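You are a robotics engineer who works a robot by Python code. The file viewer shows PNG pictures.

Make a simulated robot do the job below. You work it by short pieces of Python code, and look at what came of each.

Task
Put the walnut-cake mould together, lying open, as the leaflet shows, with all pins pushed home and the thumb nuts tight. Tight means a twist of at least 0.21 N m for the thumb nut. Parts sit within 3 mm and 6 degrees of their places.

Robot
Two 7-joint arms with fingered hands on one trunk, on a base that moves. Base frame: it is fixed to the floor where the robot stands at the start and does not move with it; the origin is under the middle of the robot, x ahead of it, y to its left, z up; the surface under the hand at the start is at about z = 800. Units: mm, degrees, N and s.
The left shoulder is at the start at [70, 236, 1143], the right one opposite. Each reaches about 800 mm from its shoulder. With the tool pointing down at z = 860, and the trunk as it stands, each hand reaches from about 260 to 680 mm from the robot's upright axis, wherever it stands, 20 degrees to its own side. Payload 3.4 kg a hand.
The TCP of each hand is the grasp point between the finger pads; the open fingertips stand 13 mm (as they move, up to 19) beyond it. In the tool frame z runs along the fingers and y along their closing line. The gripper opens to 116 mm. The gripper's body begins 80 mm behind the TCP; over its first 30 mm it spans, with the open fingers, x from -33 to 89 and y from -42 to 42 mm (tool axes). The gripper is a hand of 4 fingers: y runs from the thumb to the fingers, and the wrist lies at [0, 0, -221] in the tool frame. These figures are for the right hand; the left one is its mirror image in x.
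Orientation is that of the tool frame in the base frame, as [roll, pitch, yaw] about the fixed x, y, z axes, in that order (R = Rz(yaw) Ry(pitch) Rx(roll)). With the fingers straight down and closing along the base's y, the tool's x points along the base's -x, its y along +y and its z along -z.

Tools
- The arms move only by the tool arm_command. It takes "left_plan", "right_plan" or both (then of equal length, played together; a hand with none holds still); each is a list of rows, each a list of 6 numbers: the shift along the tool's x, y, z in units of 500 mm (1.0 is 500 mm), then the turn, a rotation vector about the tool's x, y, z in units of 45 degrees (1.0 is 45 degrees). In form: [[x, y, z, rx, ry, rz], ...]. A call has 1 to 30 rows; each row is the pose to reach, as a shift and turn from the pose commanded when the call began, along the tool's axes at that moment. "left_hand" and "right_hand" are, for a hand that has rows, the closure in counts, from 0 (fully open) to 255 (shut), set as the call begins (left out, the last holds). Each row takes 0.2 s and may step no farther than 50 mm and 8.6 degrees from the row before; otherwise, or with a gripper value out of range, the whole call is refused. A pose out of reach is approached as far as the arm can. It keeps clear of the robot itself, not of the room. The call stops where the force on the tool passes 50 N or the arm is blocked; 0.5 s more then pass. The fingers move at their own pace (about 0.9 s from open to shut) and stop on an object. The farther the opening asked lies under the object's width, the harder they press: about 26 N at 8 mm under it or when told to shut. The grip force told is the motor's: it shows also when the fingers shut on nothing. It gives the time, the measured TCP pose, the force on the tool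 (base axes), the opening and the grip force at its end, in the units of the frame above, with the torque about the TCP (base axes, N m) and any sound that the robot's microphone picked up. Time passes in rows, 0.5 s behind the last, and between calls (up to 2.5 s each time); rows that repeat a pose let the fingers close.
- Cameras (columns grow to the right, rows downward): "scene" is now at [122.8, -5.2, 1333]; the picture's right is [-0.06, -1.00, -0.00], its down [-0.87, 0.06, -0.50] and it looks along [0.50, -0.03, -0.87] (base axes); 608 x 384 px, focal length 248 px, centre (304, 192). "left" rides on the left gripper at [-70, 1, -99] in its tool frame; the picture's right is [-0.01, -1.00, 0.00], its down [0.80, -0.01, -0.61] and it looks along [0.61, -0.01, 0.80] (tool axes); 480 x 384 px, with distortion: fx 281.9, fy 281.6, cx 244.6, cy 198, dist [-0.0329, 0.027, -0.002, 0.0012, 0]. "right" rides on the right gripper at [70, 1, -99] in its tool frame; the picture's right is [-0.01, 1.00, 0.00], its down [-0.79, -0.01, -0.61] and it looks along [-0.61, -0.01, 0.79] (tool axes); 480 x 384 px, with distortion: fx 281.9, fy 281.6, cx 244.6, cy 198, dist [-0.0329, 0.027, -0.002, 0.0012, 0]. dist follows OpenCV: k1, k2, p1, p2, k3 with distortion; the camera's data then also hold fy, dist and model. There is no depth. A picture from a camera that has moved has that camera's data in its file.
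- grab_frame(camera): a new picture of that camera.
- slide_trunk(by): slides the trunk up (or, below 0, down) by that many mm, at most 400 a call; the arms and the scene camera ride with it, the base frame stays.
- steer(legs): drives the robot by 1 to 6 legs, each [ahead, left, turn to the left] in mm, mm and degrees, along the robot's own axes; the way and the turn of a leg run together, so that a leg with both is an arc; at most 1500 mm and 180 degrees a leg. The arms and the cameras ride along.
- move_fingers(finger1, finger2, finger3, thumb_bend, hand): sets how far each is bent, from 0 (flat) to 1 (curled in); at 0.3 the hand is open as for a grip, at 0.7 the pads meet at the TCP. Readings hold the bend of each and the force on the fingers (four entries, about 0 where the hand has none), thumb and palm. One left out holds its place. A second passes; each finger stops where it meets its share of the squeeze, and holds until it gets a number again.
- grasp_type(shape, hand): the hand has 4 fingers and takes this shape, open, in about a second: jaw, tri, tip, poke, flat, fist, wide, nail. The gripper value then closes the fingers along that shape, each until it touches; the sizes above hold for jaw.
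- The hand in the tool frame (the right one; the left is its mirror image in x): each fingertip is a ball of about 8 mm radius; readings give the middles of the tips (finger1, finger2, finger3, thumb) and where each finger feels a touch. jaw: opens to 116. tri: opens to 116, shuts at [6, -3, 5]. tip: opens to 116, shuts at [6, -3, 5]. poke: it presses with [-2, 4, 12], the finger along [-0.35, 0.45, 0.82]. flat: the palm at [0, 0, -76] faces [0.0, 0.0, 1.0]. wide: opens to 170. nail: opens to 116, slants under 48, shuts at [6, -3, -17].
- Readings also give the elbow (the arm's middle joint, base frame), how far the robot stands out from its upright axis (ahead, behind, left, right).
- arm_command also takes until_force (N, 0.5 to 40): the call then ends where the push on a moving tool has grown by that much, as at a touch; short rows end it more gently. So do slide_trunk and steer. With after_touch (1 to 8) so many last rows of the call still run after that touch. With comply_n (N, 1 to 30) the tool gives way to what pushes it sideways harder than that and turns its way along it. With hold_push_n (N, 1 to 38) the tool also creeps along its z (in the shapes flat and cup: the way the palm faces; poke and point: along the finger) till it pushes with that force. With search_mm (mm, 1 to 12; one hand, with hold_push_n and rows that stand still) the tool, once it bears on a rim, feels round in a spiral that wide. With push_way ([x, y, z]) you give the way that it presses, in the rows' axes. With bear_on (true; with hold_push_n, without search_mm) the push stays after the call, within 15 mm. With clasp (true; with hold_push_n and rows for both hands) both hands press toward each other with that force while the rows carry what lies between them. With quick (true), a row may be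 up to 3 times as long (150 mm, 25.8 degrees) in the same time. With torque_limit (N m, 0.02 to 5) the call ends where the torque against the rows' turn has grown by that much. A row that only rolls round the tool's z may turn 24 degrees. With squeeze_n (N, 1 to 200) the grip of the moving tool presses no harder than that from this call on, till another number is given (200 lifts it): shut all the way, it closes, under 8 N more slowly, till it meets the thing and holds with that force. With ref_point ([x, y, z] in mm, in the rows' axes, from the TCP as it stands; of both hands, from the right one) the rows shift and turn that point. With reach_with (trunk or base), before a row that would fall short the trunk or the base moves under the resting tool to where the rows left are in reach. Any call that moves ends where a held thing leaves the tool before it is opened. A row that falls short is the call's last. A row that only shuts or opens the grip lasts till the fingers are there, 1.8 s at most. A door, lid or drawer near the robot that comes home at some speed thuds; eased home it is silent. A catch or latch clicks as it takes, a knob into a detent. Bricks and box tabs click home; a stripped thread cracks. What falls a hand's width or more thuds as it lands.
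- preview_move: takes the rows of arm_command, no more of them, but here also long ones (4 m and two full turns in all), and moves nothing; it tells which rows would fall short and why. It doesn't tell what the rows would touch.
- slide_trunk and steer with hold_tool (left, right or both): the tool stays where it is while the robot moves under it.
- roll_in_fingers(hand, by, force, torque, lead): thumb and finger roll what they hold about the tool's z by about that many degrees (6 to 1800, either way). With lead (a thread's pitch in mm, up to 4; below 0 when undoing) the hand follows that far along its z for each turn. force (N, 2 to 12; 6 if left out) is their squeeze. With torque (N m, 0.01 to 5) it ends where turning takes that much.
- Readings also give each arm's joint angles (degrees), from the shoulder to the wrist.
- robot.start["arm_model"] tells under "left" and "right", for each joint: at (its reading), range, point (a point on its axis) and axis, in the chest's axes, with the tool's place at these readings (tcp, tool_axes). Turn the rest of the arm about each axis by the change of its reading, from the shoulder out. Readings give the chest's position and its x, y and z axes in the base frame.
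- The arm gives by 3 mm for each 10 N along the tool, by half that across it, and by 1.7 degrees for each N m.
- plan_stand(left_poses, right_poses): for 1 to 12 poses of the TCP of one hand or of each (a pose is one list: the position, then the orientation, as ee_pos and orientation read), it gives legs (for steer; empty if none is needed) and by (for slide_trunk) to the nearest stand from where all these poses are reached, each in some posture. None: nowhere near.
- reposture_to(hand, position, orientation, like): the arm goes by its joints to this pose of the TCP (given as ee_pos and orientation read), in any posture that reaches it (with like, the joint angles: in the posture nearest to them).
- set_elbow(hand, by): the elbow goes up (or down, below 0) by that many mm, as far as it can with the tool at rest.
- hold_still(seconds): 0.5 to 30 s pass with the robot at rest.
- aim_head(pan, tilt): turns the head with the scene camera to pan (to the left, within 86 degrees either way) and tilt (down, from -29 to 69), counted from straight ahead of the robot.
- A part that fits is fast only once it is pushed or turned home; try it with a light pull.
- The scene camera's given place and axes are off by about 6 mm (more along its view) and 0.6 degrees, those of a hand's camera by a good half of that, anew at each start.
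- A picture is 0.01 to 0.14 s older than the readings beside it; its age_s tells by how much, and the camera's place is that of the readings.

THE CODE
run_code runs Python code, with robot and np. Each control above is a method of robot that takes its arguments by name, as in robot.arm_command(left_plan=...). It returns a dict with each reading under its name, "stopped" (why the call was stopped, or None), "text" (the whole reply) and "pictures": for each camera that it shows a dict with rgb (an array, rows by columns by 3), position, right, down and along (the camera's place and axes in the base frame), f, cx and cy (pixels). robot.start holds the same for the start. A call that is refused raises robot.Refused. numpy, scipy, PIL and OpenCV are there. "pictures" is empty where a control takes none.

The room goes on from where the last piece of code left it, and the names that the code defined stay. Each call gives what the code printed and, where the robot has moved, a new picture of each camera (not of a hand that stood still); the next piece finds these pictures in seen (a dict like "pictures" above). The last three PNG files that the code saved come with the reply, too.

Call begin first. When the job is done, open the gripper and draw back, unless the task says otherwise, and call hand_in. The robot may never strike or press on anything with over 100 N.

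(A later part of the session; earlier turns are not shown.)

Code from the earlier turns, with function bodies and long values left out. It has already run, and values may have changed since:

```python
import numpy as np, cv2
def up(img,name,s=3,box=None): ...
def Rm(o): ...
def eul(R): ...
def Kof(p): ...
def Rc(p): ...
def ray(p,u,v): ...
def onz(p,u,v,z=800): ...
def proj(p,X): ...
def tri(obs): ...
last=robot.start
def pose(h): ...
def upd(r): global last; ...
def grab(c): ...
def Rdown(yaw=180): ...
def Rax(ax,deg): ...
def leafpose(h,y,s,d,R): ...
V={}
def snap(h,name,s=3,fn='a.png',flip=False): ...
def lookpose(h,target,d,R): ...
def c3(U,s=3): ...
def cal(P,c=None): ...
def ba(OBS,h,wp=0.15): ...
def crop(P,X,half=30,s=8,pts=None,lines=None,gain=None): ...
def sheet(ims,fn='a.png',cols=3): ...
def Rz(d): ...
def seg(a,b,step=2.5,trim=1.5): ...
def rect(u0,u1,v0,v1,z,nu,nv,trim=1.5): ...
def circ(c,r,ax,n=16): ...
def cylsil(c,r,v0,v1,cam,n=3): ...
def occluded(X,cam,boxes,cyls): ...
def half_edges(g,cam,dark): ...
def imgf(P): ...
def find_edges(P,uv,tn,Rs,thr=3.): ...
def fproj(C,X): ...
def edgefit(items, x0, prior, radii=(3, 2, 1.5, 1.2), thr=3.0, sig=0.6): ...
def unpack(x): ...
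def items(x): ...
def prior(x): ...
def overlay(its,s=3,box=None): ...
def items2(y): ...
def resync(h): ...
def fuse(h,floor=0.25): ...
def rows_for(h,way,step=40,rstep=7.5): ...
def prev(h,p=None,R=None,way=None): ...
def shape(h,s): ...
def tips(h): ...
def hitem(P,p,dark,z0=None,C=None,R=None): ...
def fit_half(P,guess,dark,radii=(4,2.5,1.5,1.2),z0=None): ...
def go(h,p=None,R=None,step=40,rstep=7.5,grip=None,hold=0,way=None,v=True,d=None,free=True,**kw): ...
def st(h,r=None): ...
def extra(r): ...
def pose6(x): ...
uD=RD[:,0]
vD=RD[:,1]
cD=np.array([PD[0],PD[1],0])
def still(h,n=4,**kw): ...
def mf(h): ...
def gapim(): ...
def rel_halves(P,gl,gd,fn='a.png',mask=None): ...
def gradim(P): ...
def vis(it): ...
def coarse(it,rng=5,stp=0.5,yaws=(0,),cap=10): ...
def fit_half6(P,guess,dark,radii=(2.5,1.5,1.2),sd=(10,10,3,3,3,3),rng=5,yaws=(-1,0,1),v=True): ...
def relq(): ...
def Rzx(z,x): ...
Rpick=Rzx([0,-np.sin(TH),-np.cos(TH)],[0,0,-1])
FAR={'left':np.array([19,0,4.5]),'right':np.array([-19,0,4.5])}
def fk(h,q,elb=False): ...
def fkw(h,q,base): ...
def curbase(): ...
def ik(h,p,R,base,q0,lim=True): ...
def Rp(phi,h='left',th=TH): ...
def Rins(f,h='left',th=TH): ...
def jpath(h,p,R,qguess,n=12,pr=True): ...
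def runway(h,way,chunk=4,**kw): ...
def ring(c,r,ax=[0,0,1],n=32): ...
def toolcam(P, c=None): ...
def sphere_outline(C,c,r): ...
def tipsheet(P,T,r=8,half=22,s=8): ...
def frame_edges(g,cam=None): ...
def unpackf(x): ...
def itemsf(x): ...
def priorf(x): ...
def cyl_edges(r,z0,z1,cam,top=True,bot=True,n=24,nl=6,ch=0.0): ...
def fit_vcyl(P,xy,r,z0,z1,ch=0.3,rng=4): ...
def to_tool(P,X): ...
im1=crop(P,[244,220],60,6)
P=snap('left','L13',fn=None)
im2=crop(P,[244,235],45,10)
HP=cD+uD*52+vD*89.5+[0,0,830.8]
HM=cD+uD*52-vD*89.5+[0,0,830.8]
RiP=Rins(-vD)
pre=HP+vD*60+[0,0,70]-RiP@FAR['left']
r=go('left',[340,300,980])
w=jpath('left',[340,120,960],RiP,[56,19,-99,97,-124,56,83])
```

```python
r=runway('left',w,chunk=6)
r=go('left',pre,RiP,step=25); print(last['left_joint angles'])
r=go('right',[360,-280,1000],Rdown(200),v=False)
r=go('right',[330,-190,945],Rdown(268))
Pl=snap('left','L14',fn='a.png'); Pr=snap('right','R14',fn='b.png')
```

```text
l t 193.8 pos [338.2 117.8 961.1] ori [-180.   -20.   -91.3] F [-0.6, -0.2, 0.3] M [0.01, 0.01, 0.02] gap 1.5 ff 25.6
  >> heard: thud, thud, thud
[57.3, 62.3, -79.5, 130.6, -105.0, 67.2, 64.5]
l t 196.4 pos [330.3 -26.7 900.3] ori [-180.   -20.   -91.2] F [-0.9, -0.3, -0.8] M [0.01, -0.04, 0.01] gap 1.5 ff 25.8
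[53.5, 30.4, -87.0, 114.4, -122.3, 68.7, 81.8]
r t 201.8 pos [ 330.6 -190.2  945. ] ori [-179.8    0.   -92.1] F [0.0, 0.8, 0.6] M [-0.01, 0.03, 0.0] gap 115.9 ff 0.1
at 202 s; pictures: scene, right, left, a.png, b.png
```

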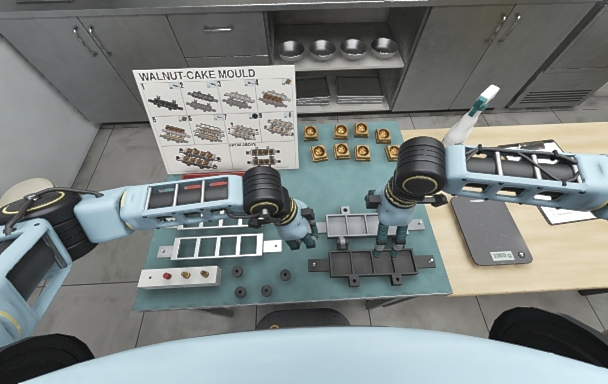

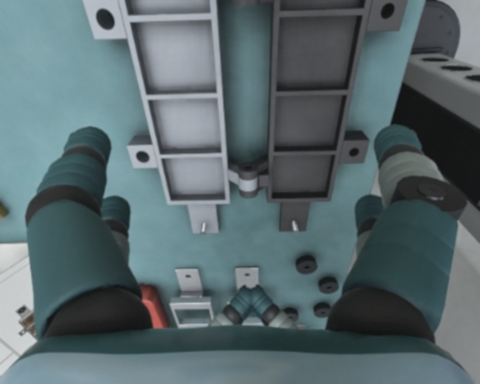

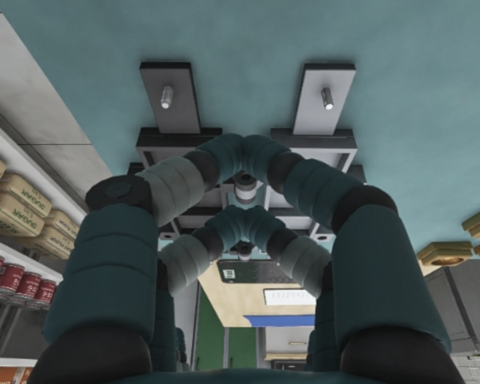

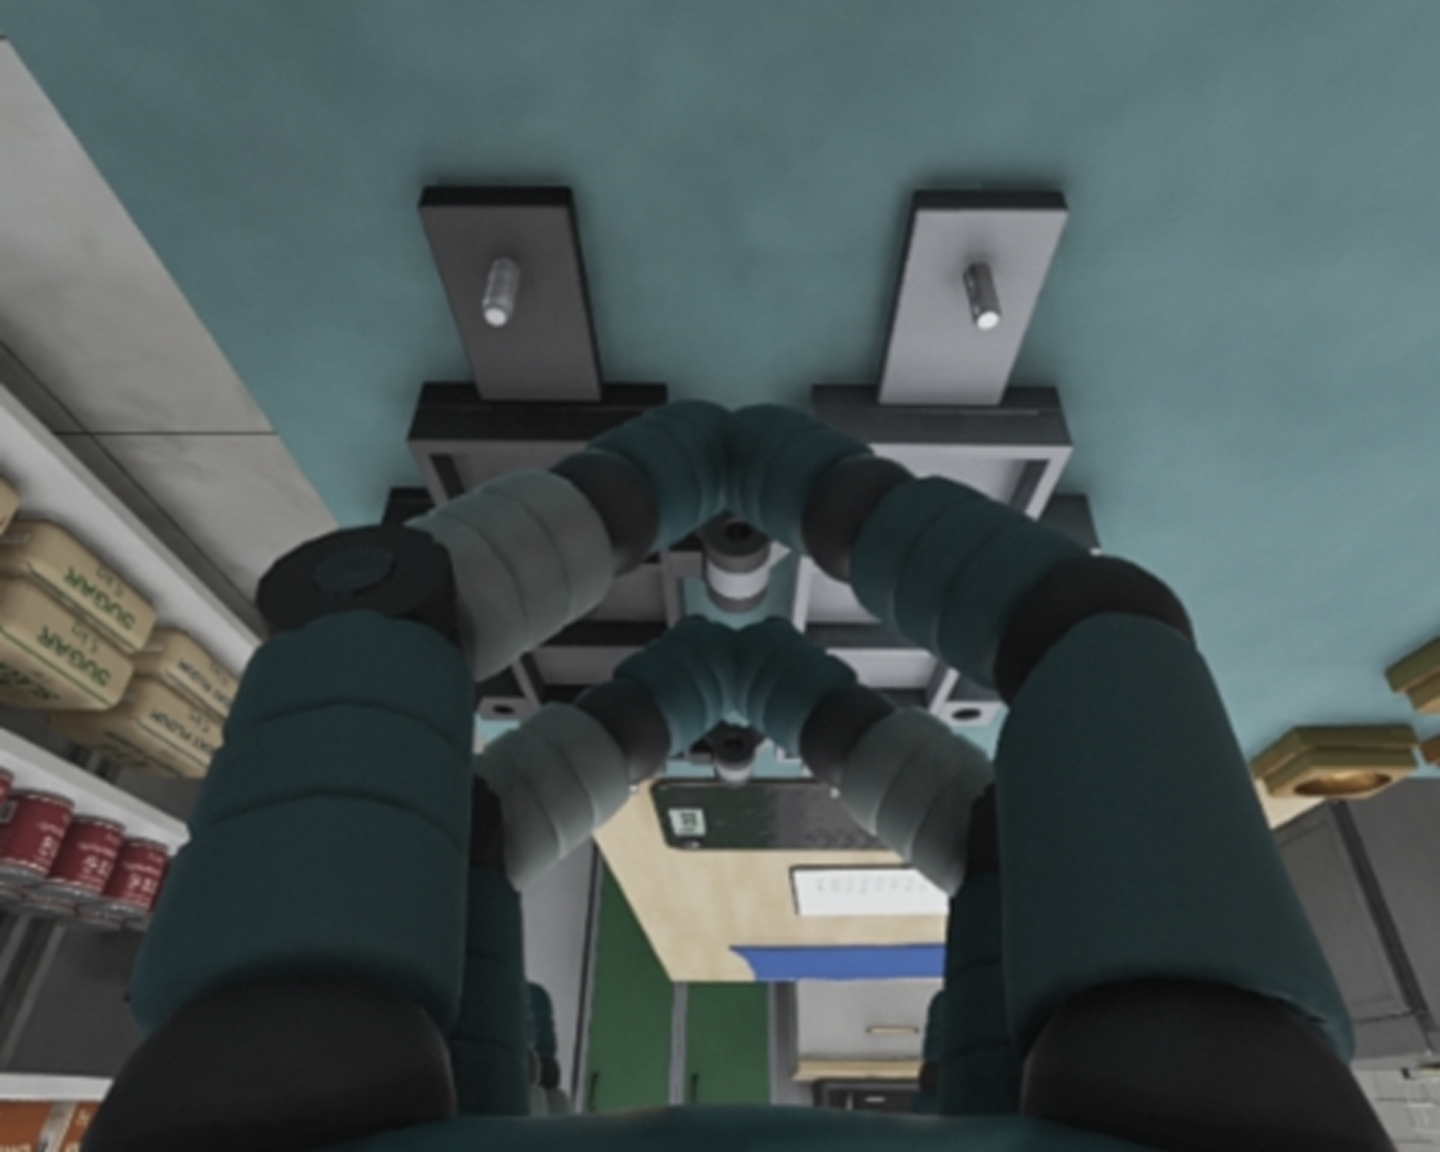

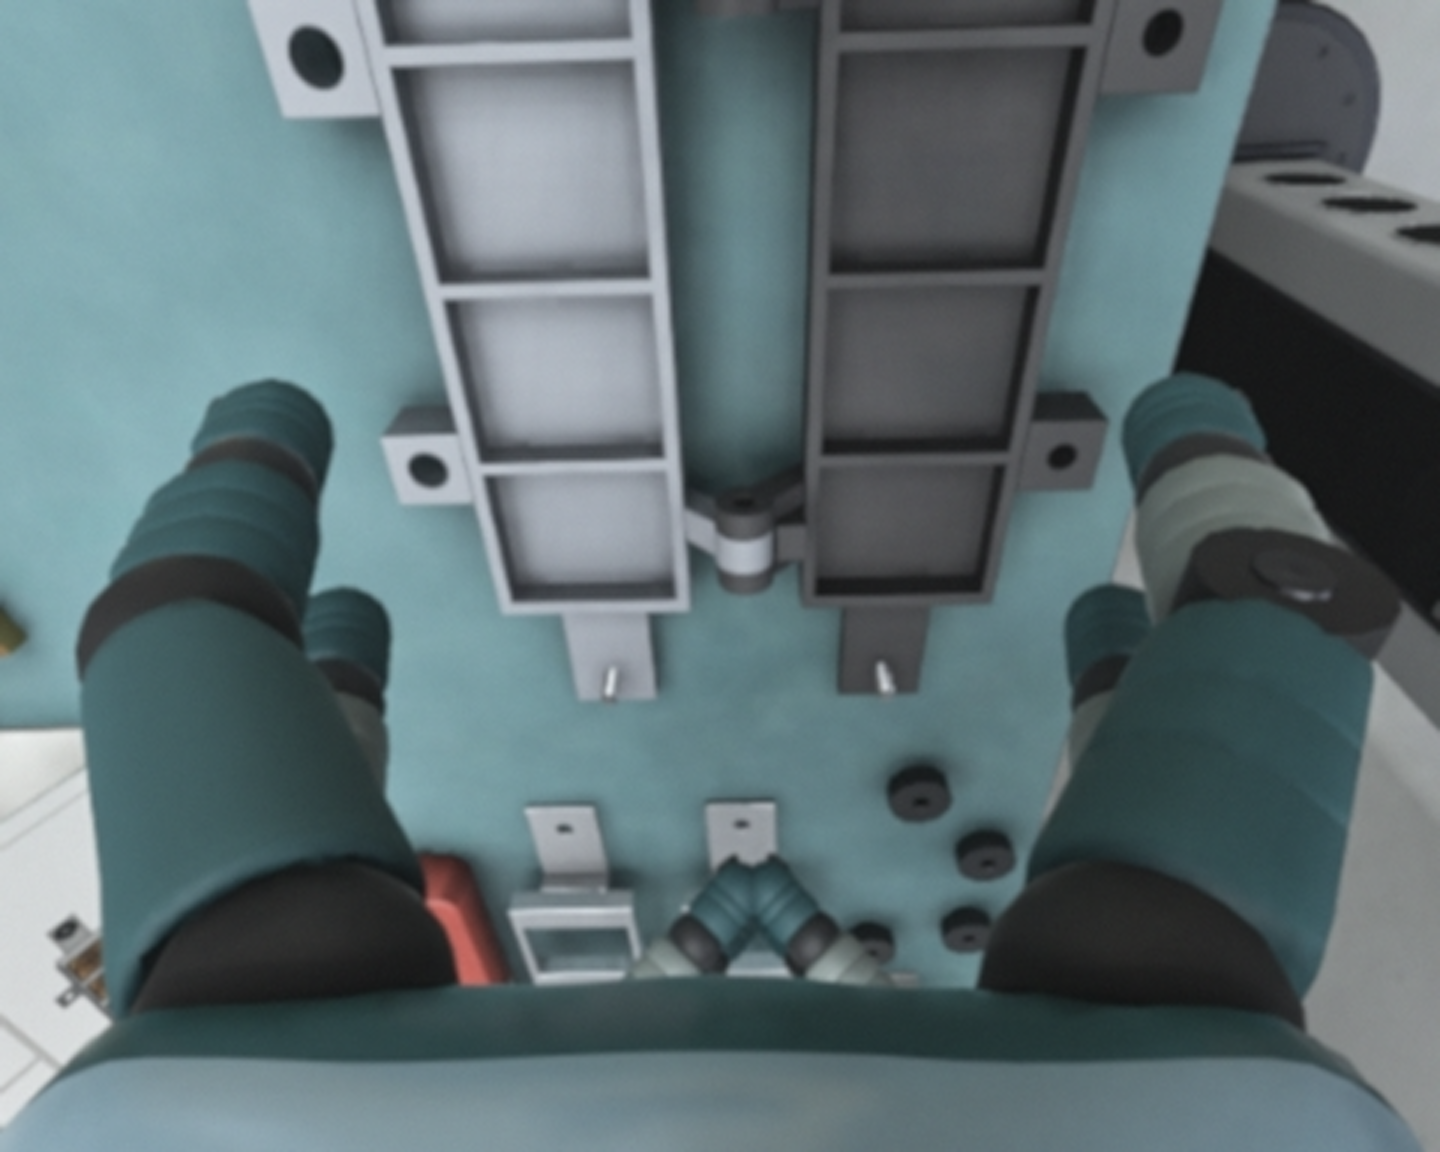

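```python
r=go('right',[380,-300,1000],Rdown(200),v=False)
r=go('left',[340,100,1000],Rdown(-90),v=False)
r=go('left',[380,380,1040],Rdown(-90),grip=0,hold=3)
Pl=snap('left','L15',fn='a.png')
S=grab('scene'); up(S['rgb'],'b.png',3,(60,100,480,350))
```

```text
l t 209.8 pos [ 377.1  379.3 1039.8] ori [-180.    -0.2  -90.1] F [0.3, 0.2, 0.5] M [0.02, 0.0, 0.02] gap 115.8 ff 0.1
  >> left_mean force: [0.13, 0.34, 0.15]
  >> right_mean force: [0.0, -0.19, 0.07]
at 210 s; pictures: scene, right, left, a.png, b.png
```

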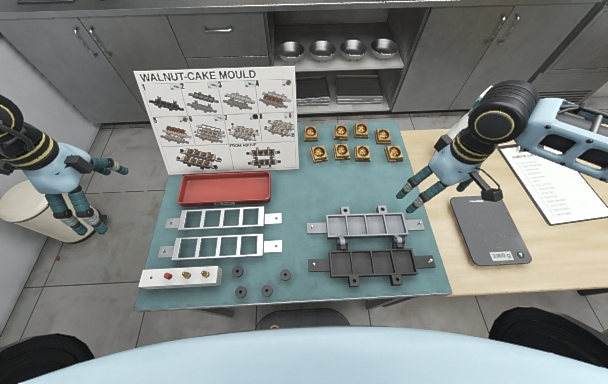

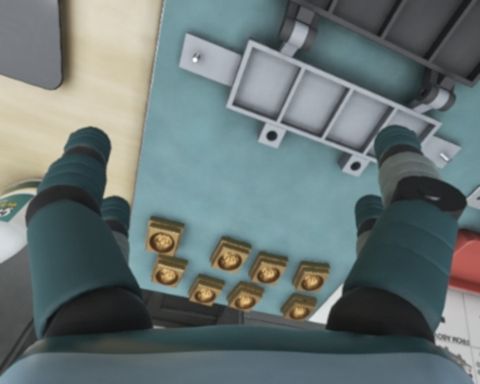

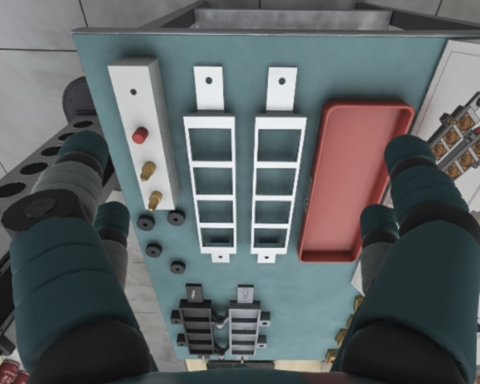

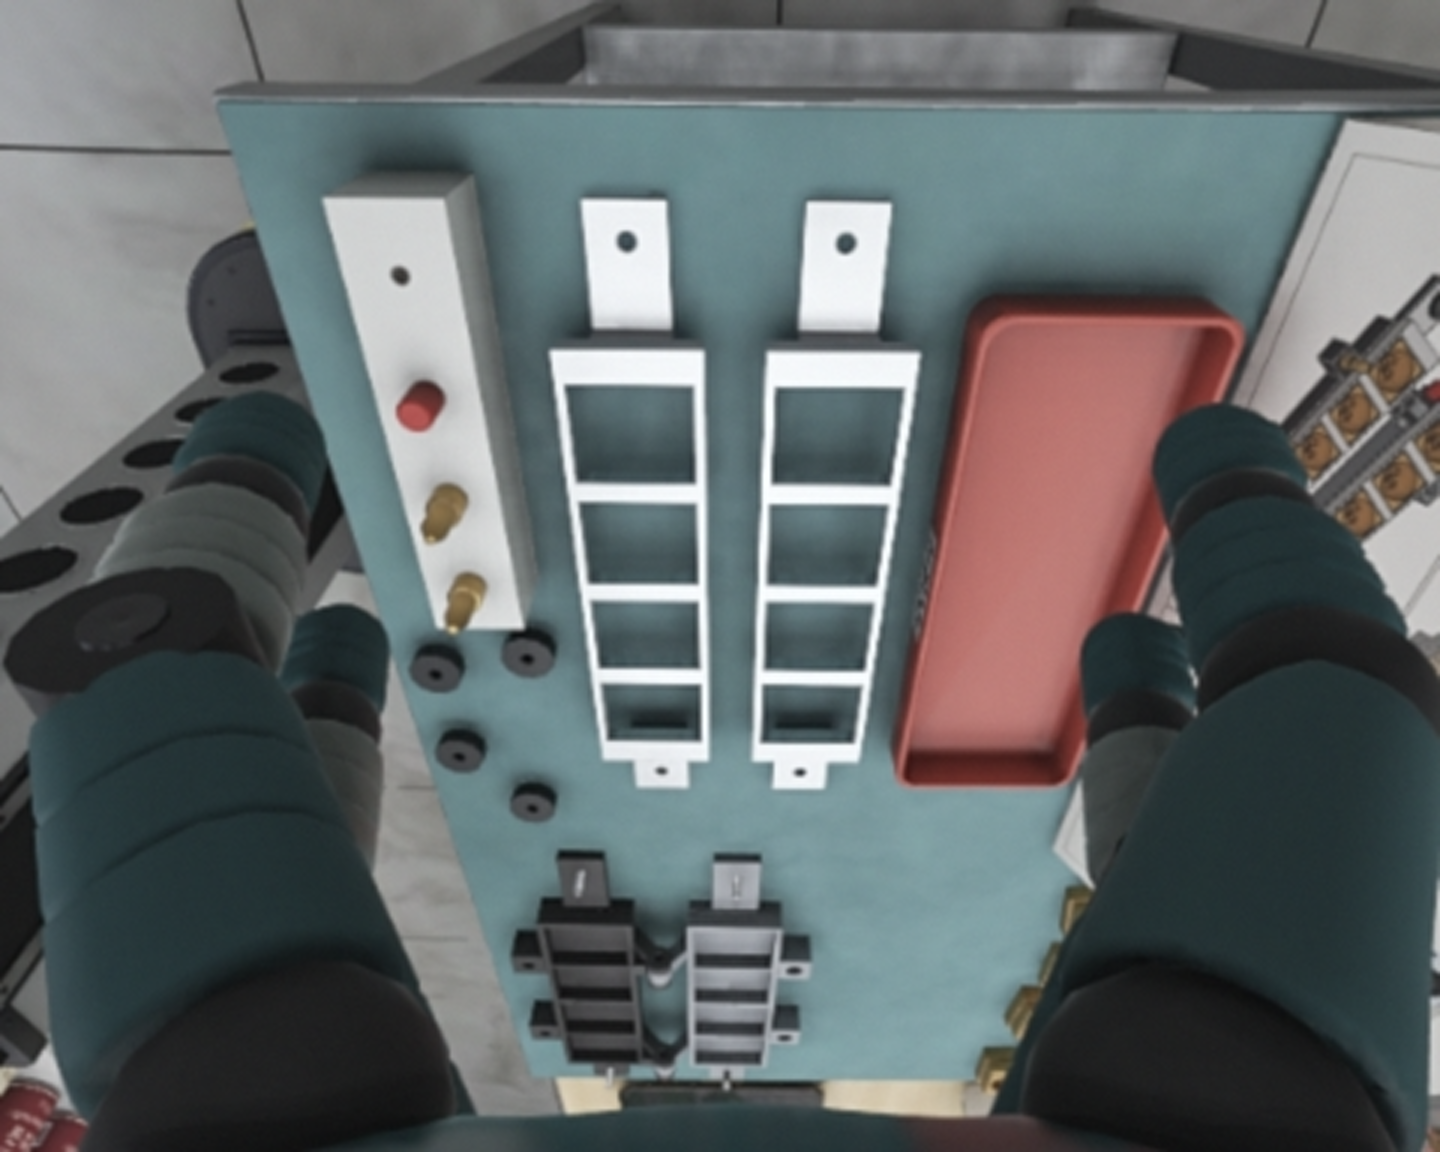

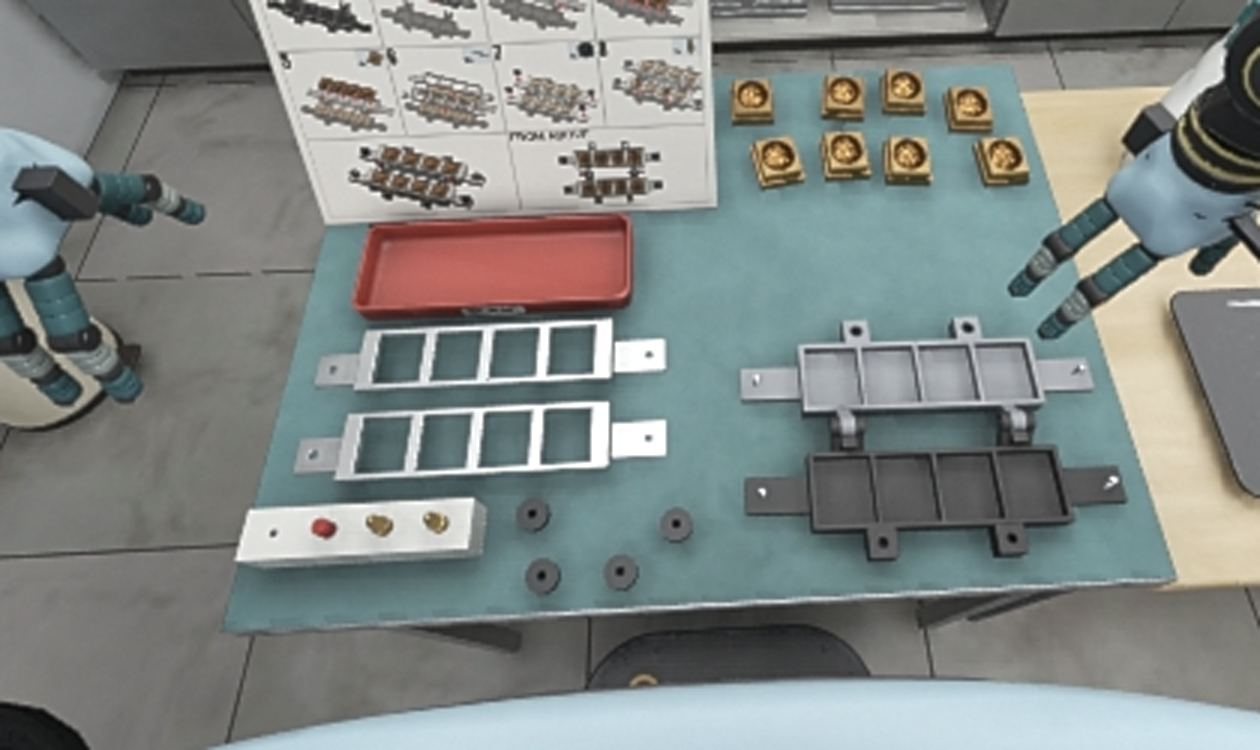

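```python
def reds(P,thr=22):
    im=P['rgb'].astype(int); m=((im[...,0]-np.maximum(im[...,1],im[...,2]))>thr)&(np.abs(im[...,1]-im[...,2])<0.45*(im[...,0]-im[...,1])+4)
    n,lab,stt,cen=cv2.connectedComponentsWithStats(m.astype(np.uint8)); return [(np.round(cen[i],1).tolist(),int(stt[i,4])) for i in range(1,n)]
ims=[];SS=[]
for pan,tilt in((45,69),(80,69),(0,69),(-50,69)):
    r=upd(robot.aim_head(pan=pan,tilt=tilt)); S=grab('scene'); SS.append(S); ims.append(cv2.resize(S['rgb'],None,fx=1.5,fy=1.5,interpolation=cv2.INTER_CUBIC))
    print(pan,[(c,a,onz(S,*c,5).round().tolist()) for c,a in reds(S) if a<60])
sheet(ims,cols=2)
```

```text
45 [([418.5, 49.0], 2, [2035.0, 664.0, 5.0]), ([366.5, 56.5], 4, [1673.0, 911.0, 5.0]), ([368.7, 60.0], 7, [1656.0, 874.0, 5.0]), ([371.5, 63.5], 4, [1642.0, 834.0, 5.0]), ([444.5, 63.5], 4, [2049.0, 426.0, 5.0]), ([373.6, 67.2], 5, [1623.0, 798.0, 5.0]), ([454.5, 77.5], 4, [1979.0, 290.0, 5.0]), ([397.3, 81.7], 3, [1636.0, 576.0, 5.0]), ([390.5, 85.0], 6, [1573.0, 593.0, 5.0]), ([477.0, 88.0], 9, [2010.0, 113.0, 5.0]), ([479.9, 92.7], 9, [1985.0, 74.0, 5.0]), ([220.0, 94.5], 2, [604.0, 1437.0, 5.0]), ([483.4, 96.8], 12, [1969.0, 35.0, 5.0]), ([486.2, 101.5], 11, [1944.0, -2.0, 5.0]), ([373.5, 106.0], 2, [1328.0, 559.0, 5.0]), ([451.6, 122.2], 5, [1607.0, 77.0, 5.0]), ([457.7, 131.7], 3, [1569.0, 2.0, 5.0]), ([276.9, 165.4], 27, [501.0, 702.0, 5.0])]
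80 [([514.7, 121.9], 9, [1723.0, 880.0, 5.0]), ([515.2, 126.8], 6, [1706.0, 840.0, 5.0]), ([515.7, 131.6], 7, [1691.0, 803.0, 5.0]), ([516.6, 136.1], 9, [1679.0, 767.0, 5.0]), ([584.1, 144.8], 9, [2097.0, 621.0, 5.0]), ([487.0, 147.0], 1, [1440.0, 722.0, 5.0]), ([523.7, 163.6], 7, [1622.0, 560.0, 5.0]), ([533.5, 164.6], 11, [1682.0, 542.0, 5.0]), ([606.8, 168.0], 4, [2141.0, 435.0, 5.0]), ([489.2, 173.2], 6, [1367.0, 535.0, 5.0]), ([606.6, 174.7], 7, [2110.0, 391.0, 5.0]), ([543.0, 186.0], 1, [1664.0, 390.0, 5.0]), ([554.5, 187.5], 4, [1730.0, 368.0, 5.0]), ([546.7, 217.3], 3, [1579.0, 197.0, 5.0]), ([557.7, 219.7], 3, [1637.0, 171.0, 5.0]), ([571.9, 239.8], 10, [1653.0, 45.0, 5.0]), ([573.8, 253.4], 9, [1620.0, -28.0, 5.0]), ([587.0, 263.5], 2, [1662.0, -93.0, 5.0])]
0 [([241.0, 41.0], 1, [2017.0, 520.0, 5.0]), ([213.0, 43.0], 1, [1994.0, 748.0, 5.0]), ([278.9, 44.6], 11, [1975.0, 205.0, 5.0]), ([283.9, 46.3], 9, [1956.0, 163.0, 5.0]), ([257.7, 47.3], 3, [1945.0, 377.0, 5.0]), ([288.7, 48.0], 7, [1937.0, 124.0, 5.0]), ([293.3, 50.0], 7, [1914.0, 86.0, 5.0]), ([176.8, 75.6], 5, [1642.0, 981.0, 5.0]), ([181.7, 77.0], 7, [1627.0, 941.0, 5.0]), ([186.1, 78.4], 9, [1613.0, 904.0, 5.0]), ([190.8, 79.8], 4, [1599.0, 866.0, 5.0]), ([219.7, 79.3], 3, [1604.0, 645.0, 5.0]), ([217.2, 85.4], 5, [1544.0, 657.0, 5.0]), ([294.0, 85.0], 1, [1548.0, 75.0, 5.0]), ([219.0, 111.0], 1, [1306.0, 614.0, 5.0]), ([74.5, 203.0], 8, [605.0, 1423.0, 5.0]), ([178.4, 222.3], 41, [482.0, 756.0, 5.0])]
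-50 [([80.0, 130.0], 9, [1950.0, 171.0, 5.0]), ([73.1, 132.1], 14, [1971.0, 211.0, 5.0]), ([66.5, 134.5], 14, [1988.0, 251.0, 5.0]), ([19.0, 134.0], 3, [2243.0, 461.0, 5.0]), ([59.6, 136.6], 13, [2009.0, 291.0, 5.0]), ([38.5, 155.5], 8, [1980.0, 461.0, 5.0]), ([114.5, 157.0], 4, [1582.0, 141.0, 5.0]), ([102.0, 162.0], 7, [1613.0, 217.0, 5.0]), ([12.0, 164.5], 6, [2050.0, 608.0, 5.0]), ([89.0, 183.5], 2, [1542.0, 359.0, 5.0]), ([51.0, 191.0], 1, [1680.0, 542.0, 5.0]), ([53.5, 198.5], 4, [1622.0, 559.0, 5.0]), ([29.2, 215.1], 12, [1635.0, 711.0, 5.0]), ([32.5, 222.8], 10, [1575.0, 722.0, 5.0]), ([62.7, 241.9], 9, [1332.0, 667.0, 5.0]), ([26.2, 259.6], 5, [1399.0, 855.0, 5.0])]
at 216 s; pictures: scene, a.png
```

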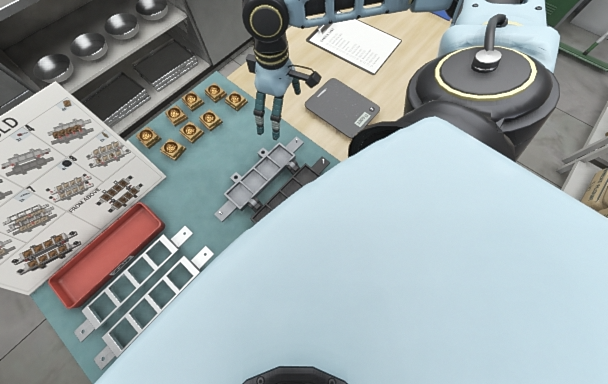

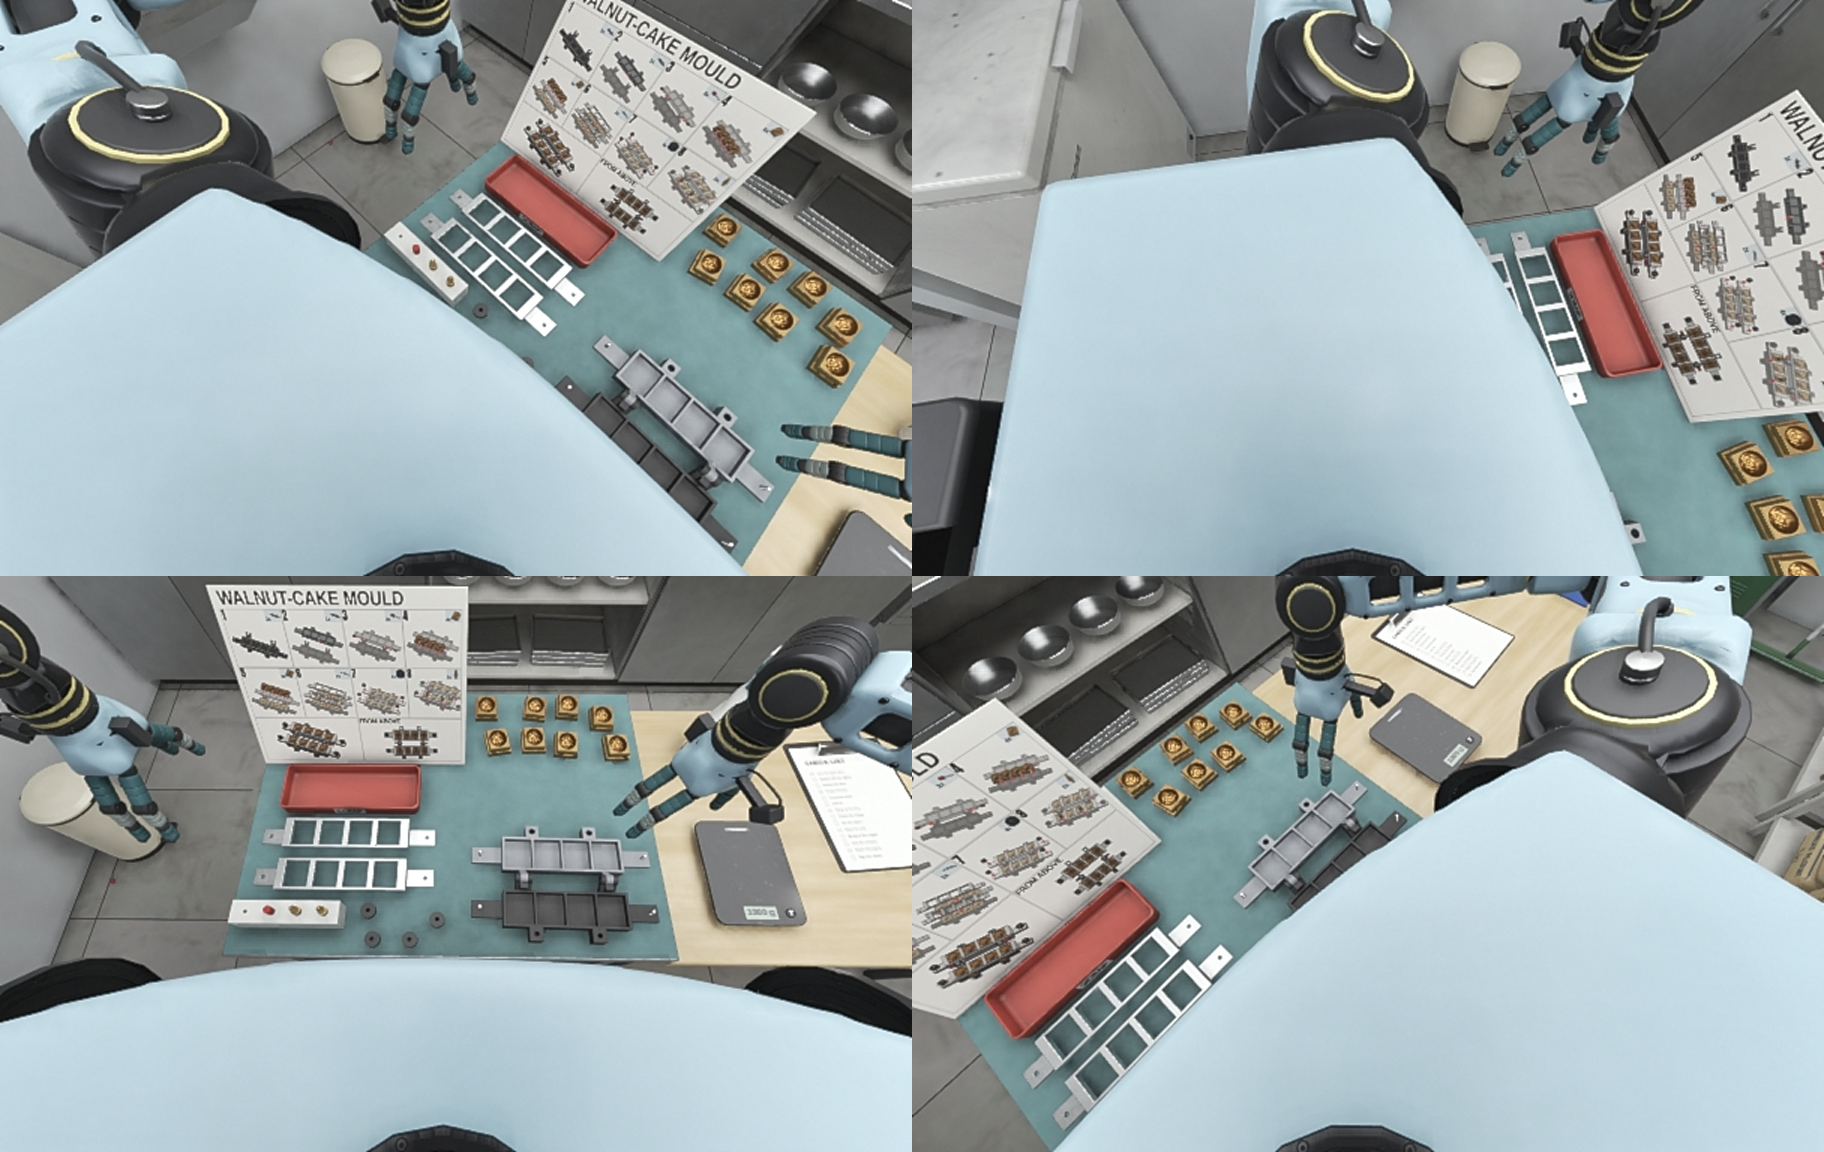

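```python
r=go('left',[400,150,1060],Rdown(-90),v=False)
SS=[]
for i,(pan,tilt) in enumerate(((55,40),(86,30),(-86,30))):
    r=upd(robot.aim_head(pan=pan,tilt=tilt)); S=grab('scene'); SS.append(S); up(S['rgb'],'abc'[i]+'.png',2.5)
    print(pan,S['position'],[(c,a,onz(S,*c,5).round().tolist()) for c,a in reds(S,15) if a<60 and abs(onz(S,*c,5)[1]-1430)<200])
print(last['stands out'])
```

```text
55 [ 104.8   72.5 1497.4] []
86 [  60.2   94.6 1513.9] []
-86 [  60.1  -96.1 1513.8] []
[478.0, 263.0, 489.0, 565.0]
at 225 s; pictures: scene, left, a.png, b.png, c.png
```

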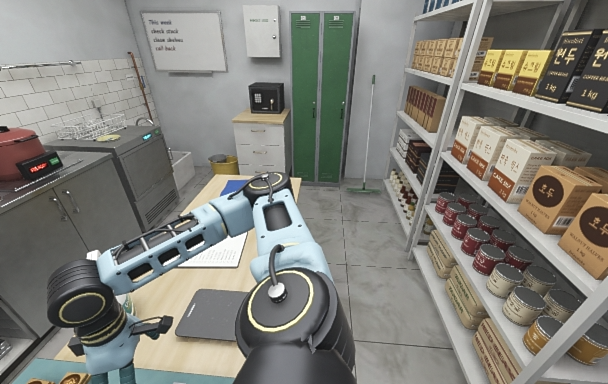

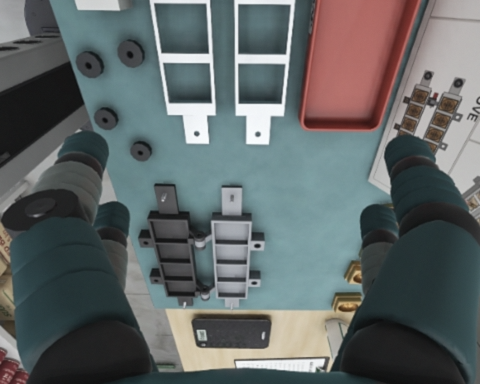

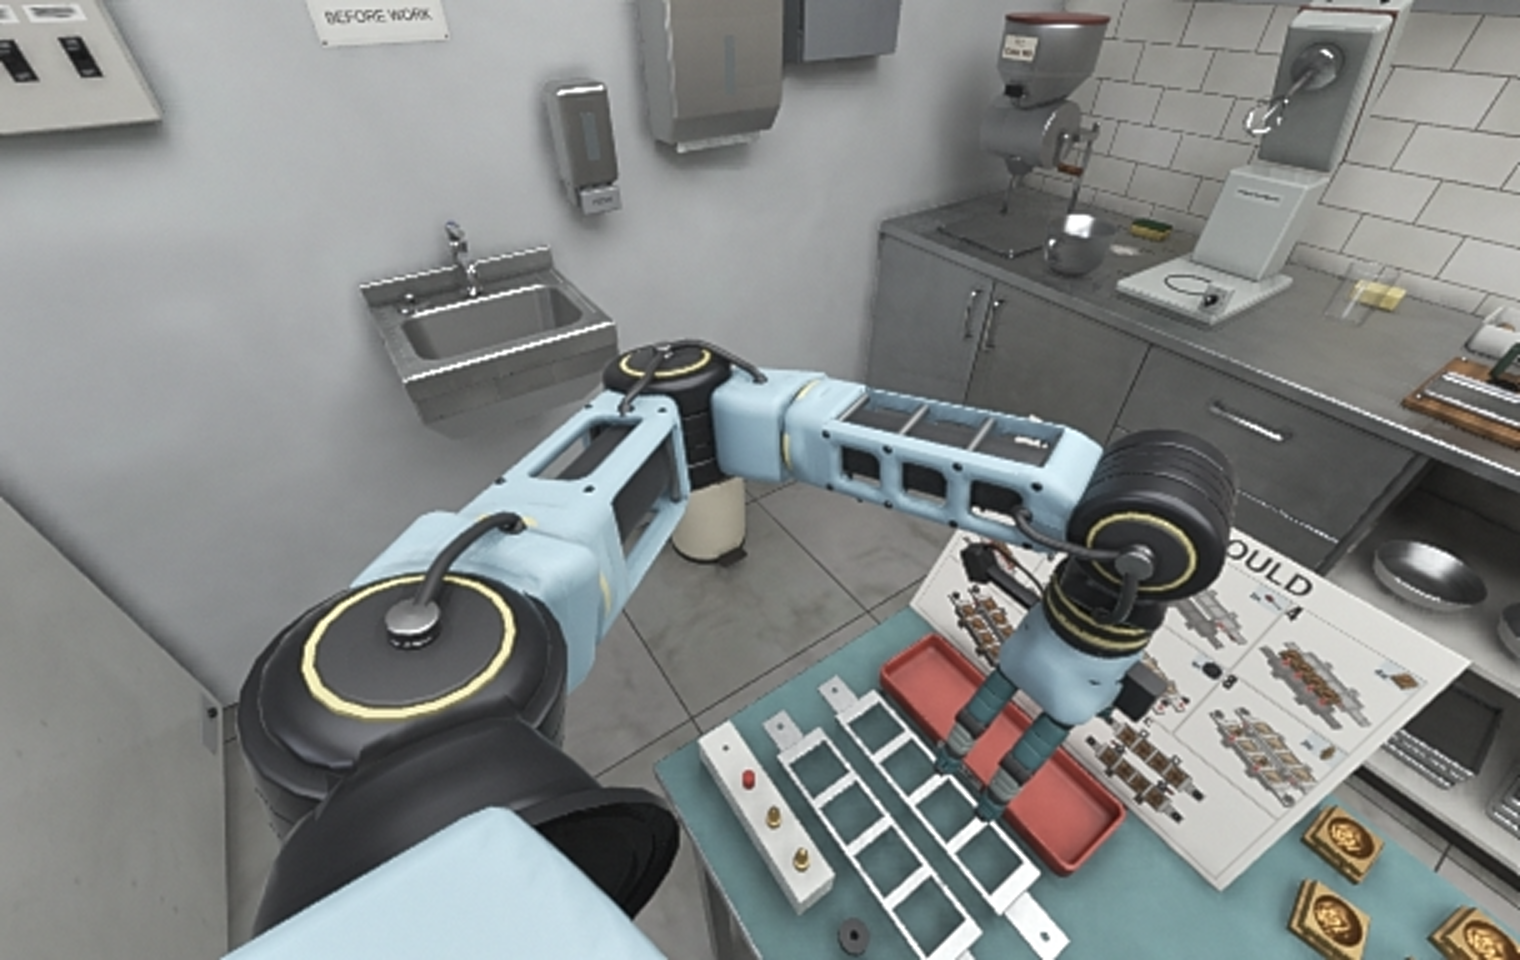

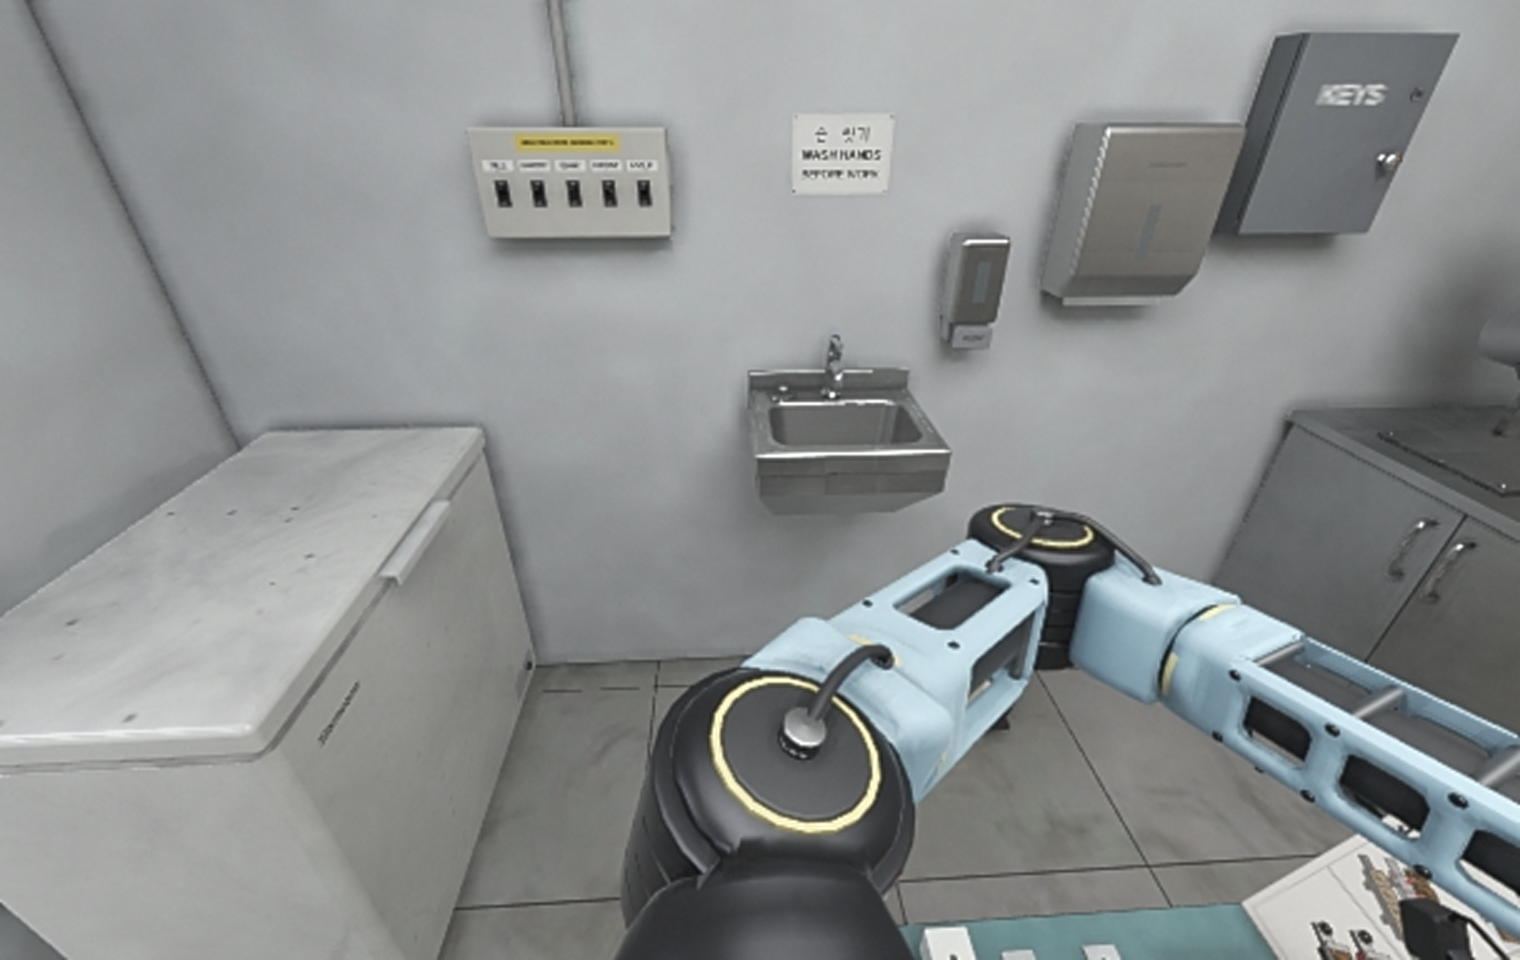

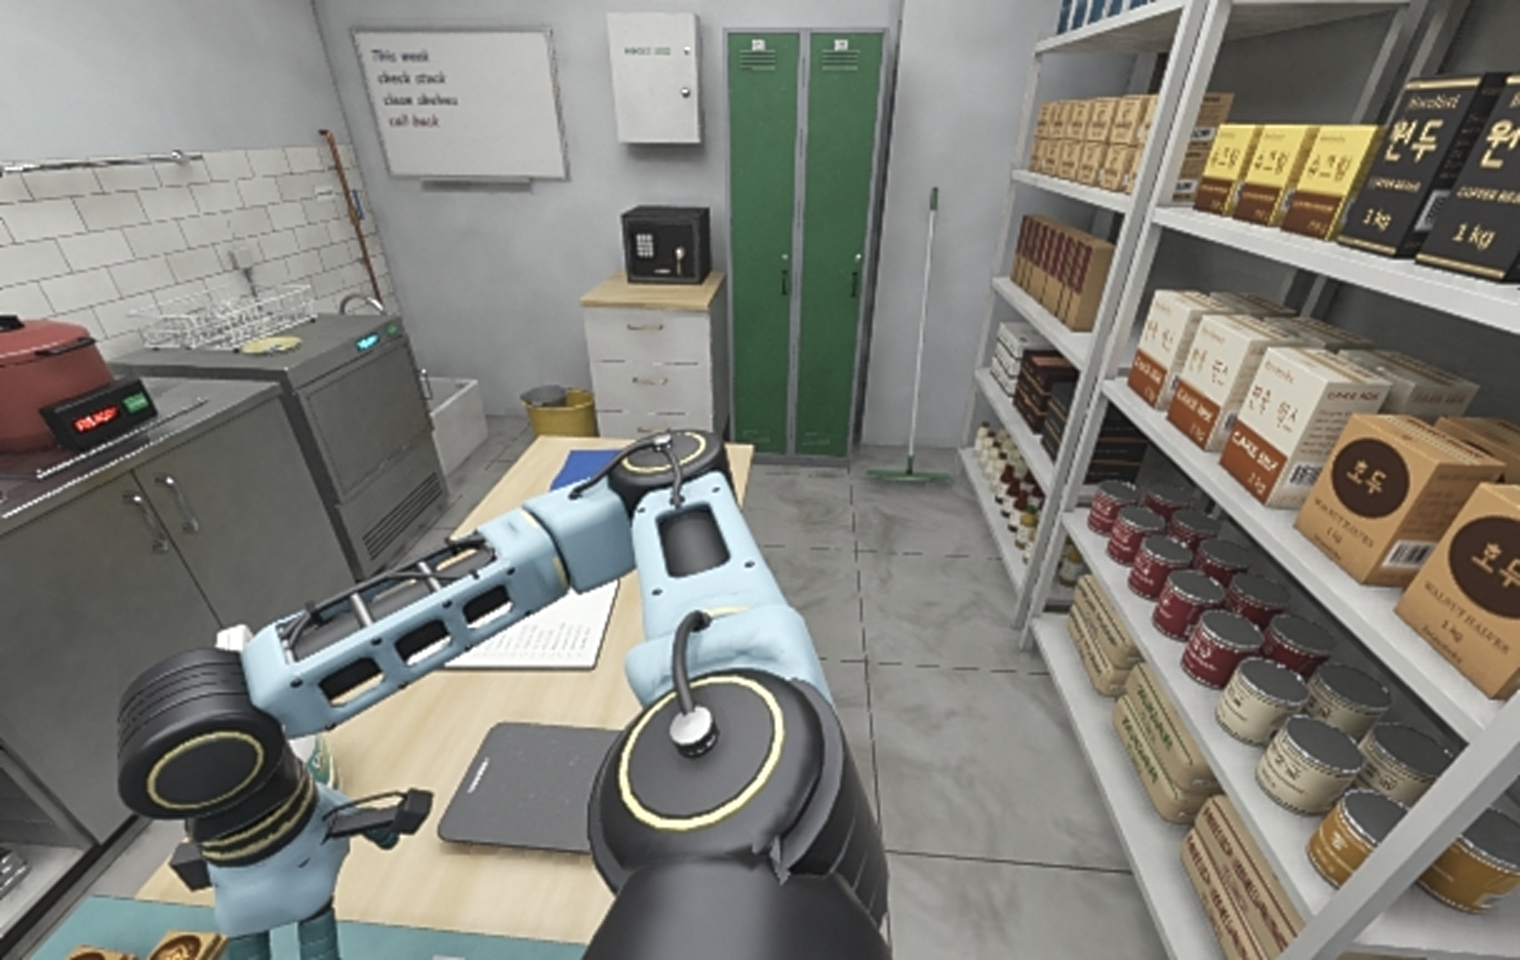

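```python
c25=lambda u:c3(u,2.5)
for n,k,u,z in [('freezer/wall',1,(537,667),0),('freezer base',1,(438,958),0),('freezer top near',1,(265,735),850),('freezer top far',1,(484,430),850),('wall',1,(720,660),0),('bin',0,(708,562),0),('bin pedal',0,(735,558),10),('wall2',0,(760,497),0),('shelf',2,(1022,645),0),('shelf far',2,(958,470),0),('sinkL',1,(756,456),850),('sinkR',1,(950,453),850),('sinkback',1,(750,388),850),('sink bottom',1,(770,512),680),('counter',0,(866,395),300)]:
    print(n,onz(SS[k],*c25(u),z))
print(tri([(SS[0],*c25((405,380))),(SS[1],*c25((756,456)))]))
# robot base outline from the left camera
print(onz(cal(V['L15']),*c3((190,305)),200),onz(cal(V['L15']),*c3((250,230)),200))
print(tri([(cal(V['L15']),*c3((212,300))),(cal(V['L1']),*c3((145,236)))]))
```

```text
freezer/wall [-561.67 1571.57    0.  ]
freezer base [-574.38  766.97    0.  ]
freezer top near [-526.61  652.35  850.  ]
freezer top far [-535.16 1551.26  850.  ]
wall [  26.88 1558.88    0.  ]
bin [ 746.79 1292.48    0.  ]
bin pedal [ 823.28 1248.79   10.  ]
wall2 [1066.89 1455.46    0.  ]
shelf [ -710.79 -1678.24     0.  ]
shelf far [ -745.2  -2895.43     0.  ]
sinkL [ 137.   1359.88  850.  ]
sinkR [ 588.02 1341.14  850.  ]
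sinkback [ 146.75 1785.62  850.  ]
sink bottom [ 172.22 1382.67  680.  ]
counter [1500.62 1410.5   300.  ]
(array([ 136.24, 1319.62,  873.89]), [[-0.2, 0.6], [0.3, -0.5]])
[-233.3   124.19  200.  ] [-138.12  204.76  200.  ]
(array([-176.41,  146.65,  249.37]), [[-0.2, 0.1], [0.2, -0.1]])
at 225 s; pictures: none, as the robot has not moved
```

```python
r=upd(robot.aim_head(pan=40,tilt=50))
r=go('right',[370,-300,1060],Rdown(150),v=False)
r=go('left',[380,200,1060],Rdown(-110),v=False)
def drive(legs,**kw):
    r=upd(robot.steer(legs=legs,**kw)); print('base',r['robot x, y, heading'],'stop',r.get('stopped'),r['stands out']); extra(r); resync('left'); resync('right'); return r
r=drive([[-30,760,0]])
S=grab('scene'); up(S['rgb'],'a.png',2.5)
```

```text
base [-9.8, 221.0, 0.3] stop stopped in leg 1: the robot was blocked (the scanner: something stands in the base's way); the commanded pose is now the measured one [460.0, 263.0, 528.0, 569.0]
  >> stops so far: 1
  >> stopped in leg 1: the robot was blocked (the scanner: something stands in the base's way); the commanded pose is now the measured one
at 237 s; pictures: scene, right, left, a.png
```

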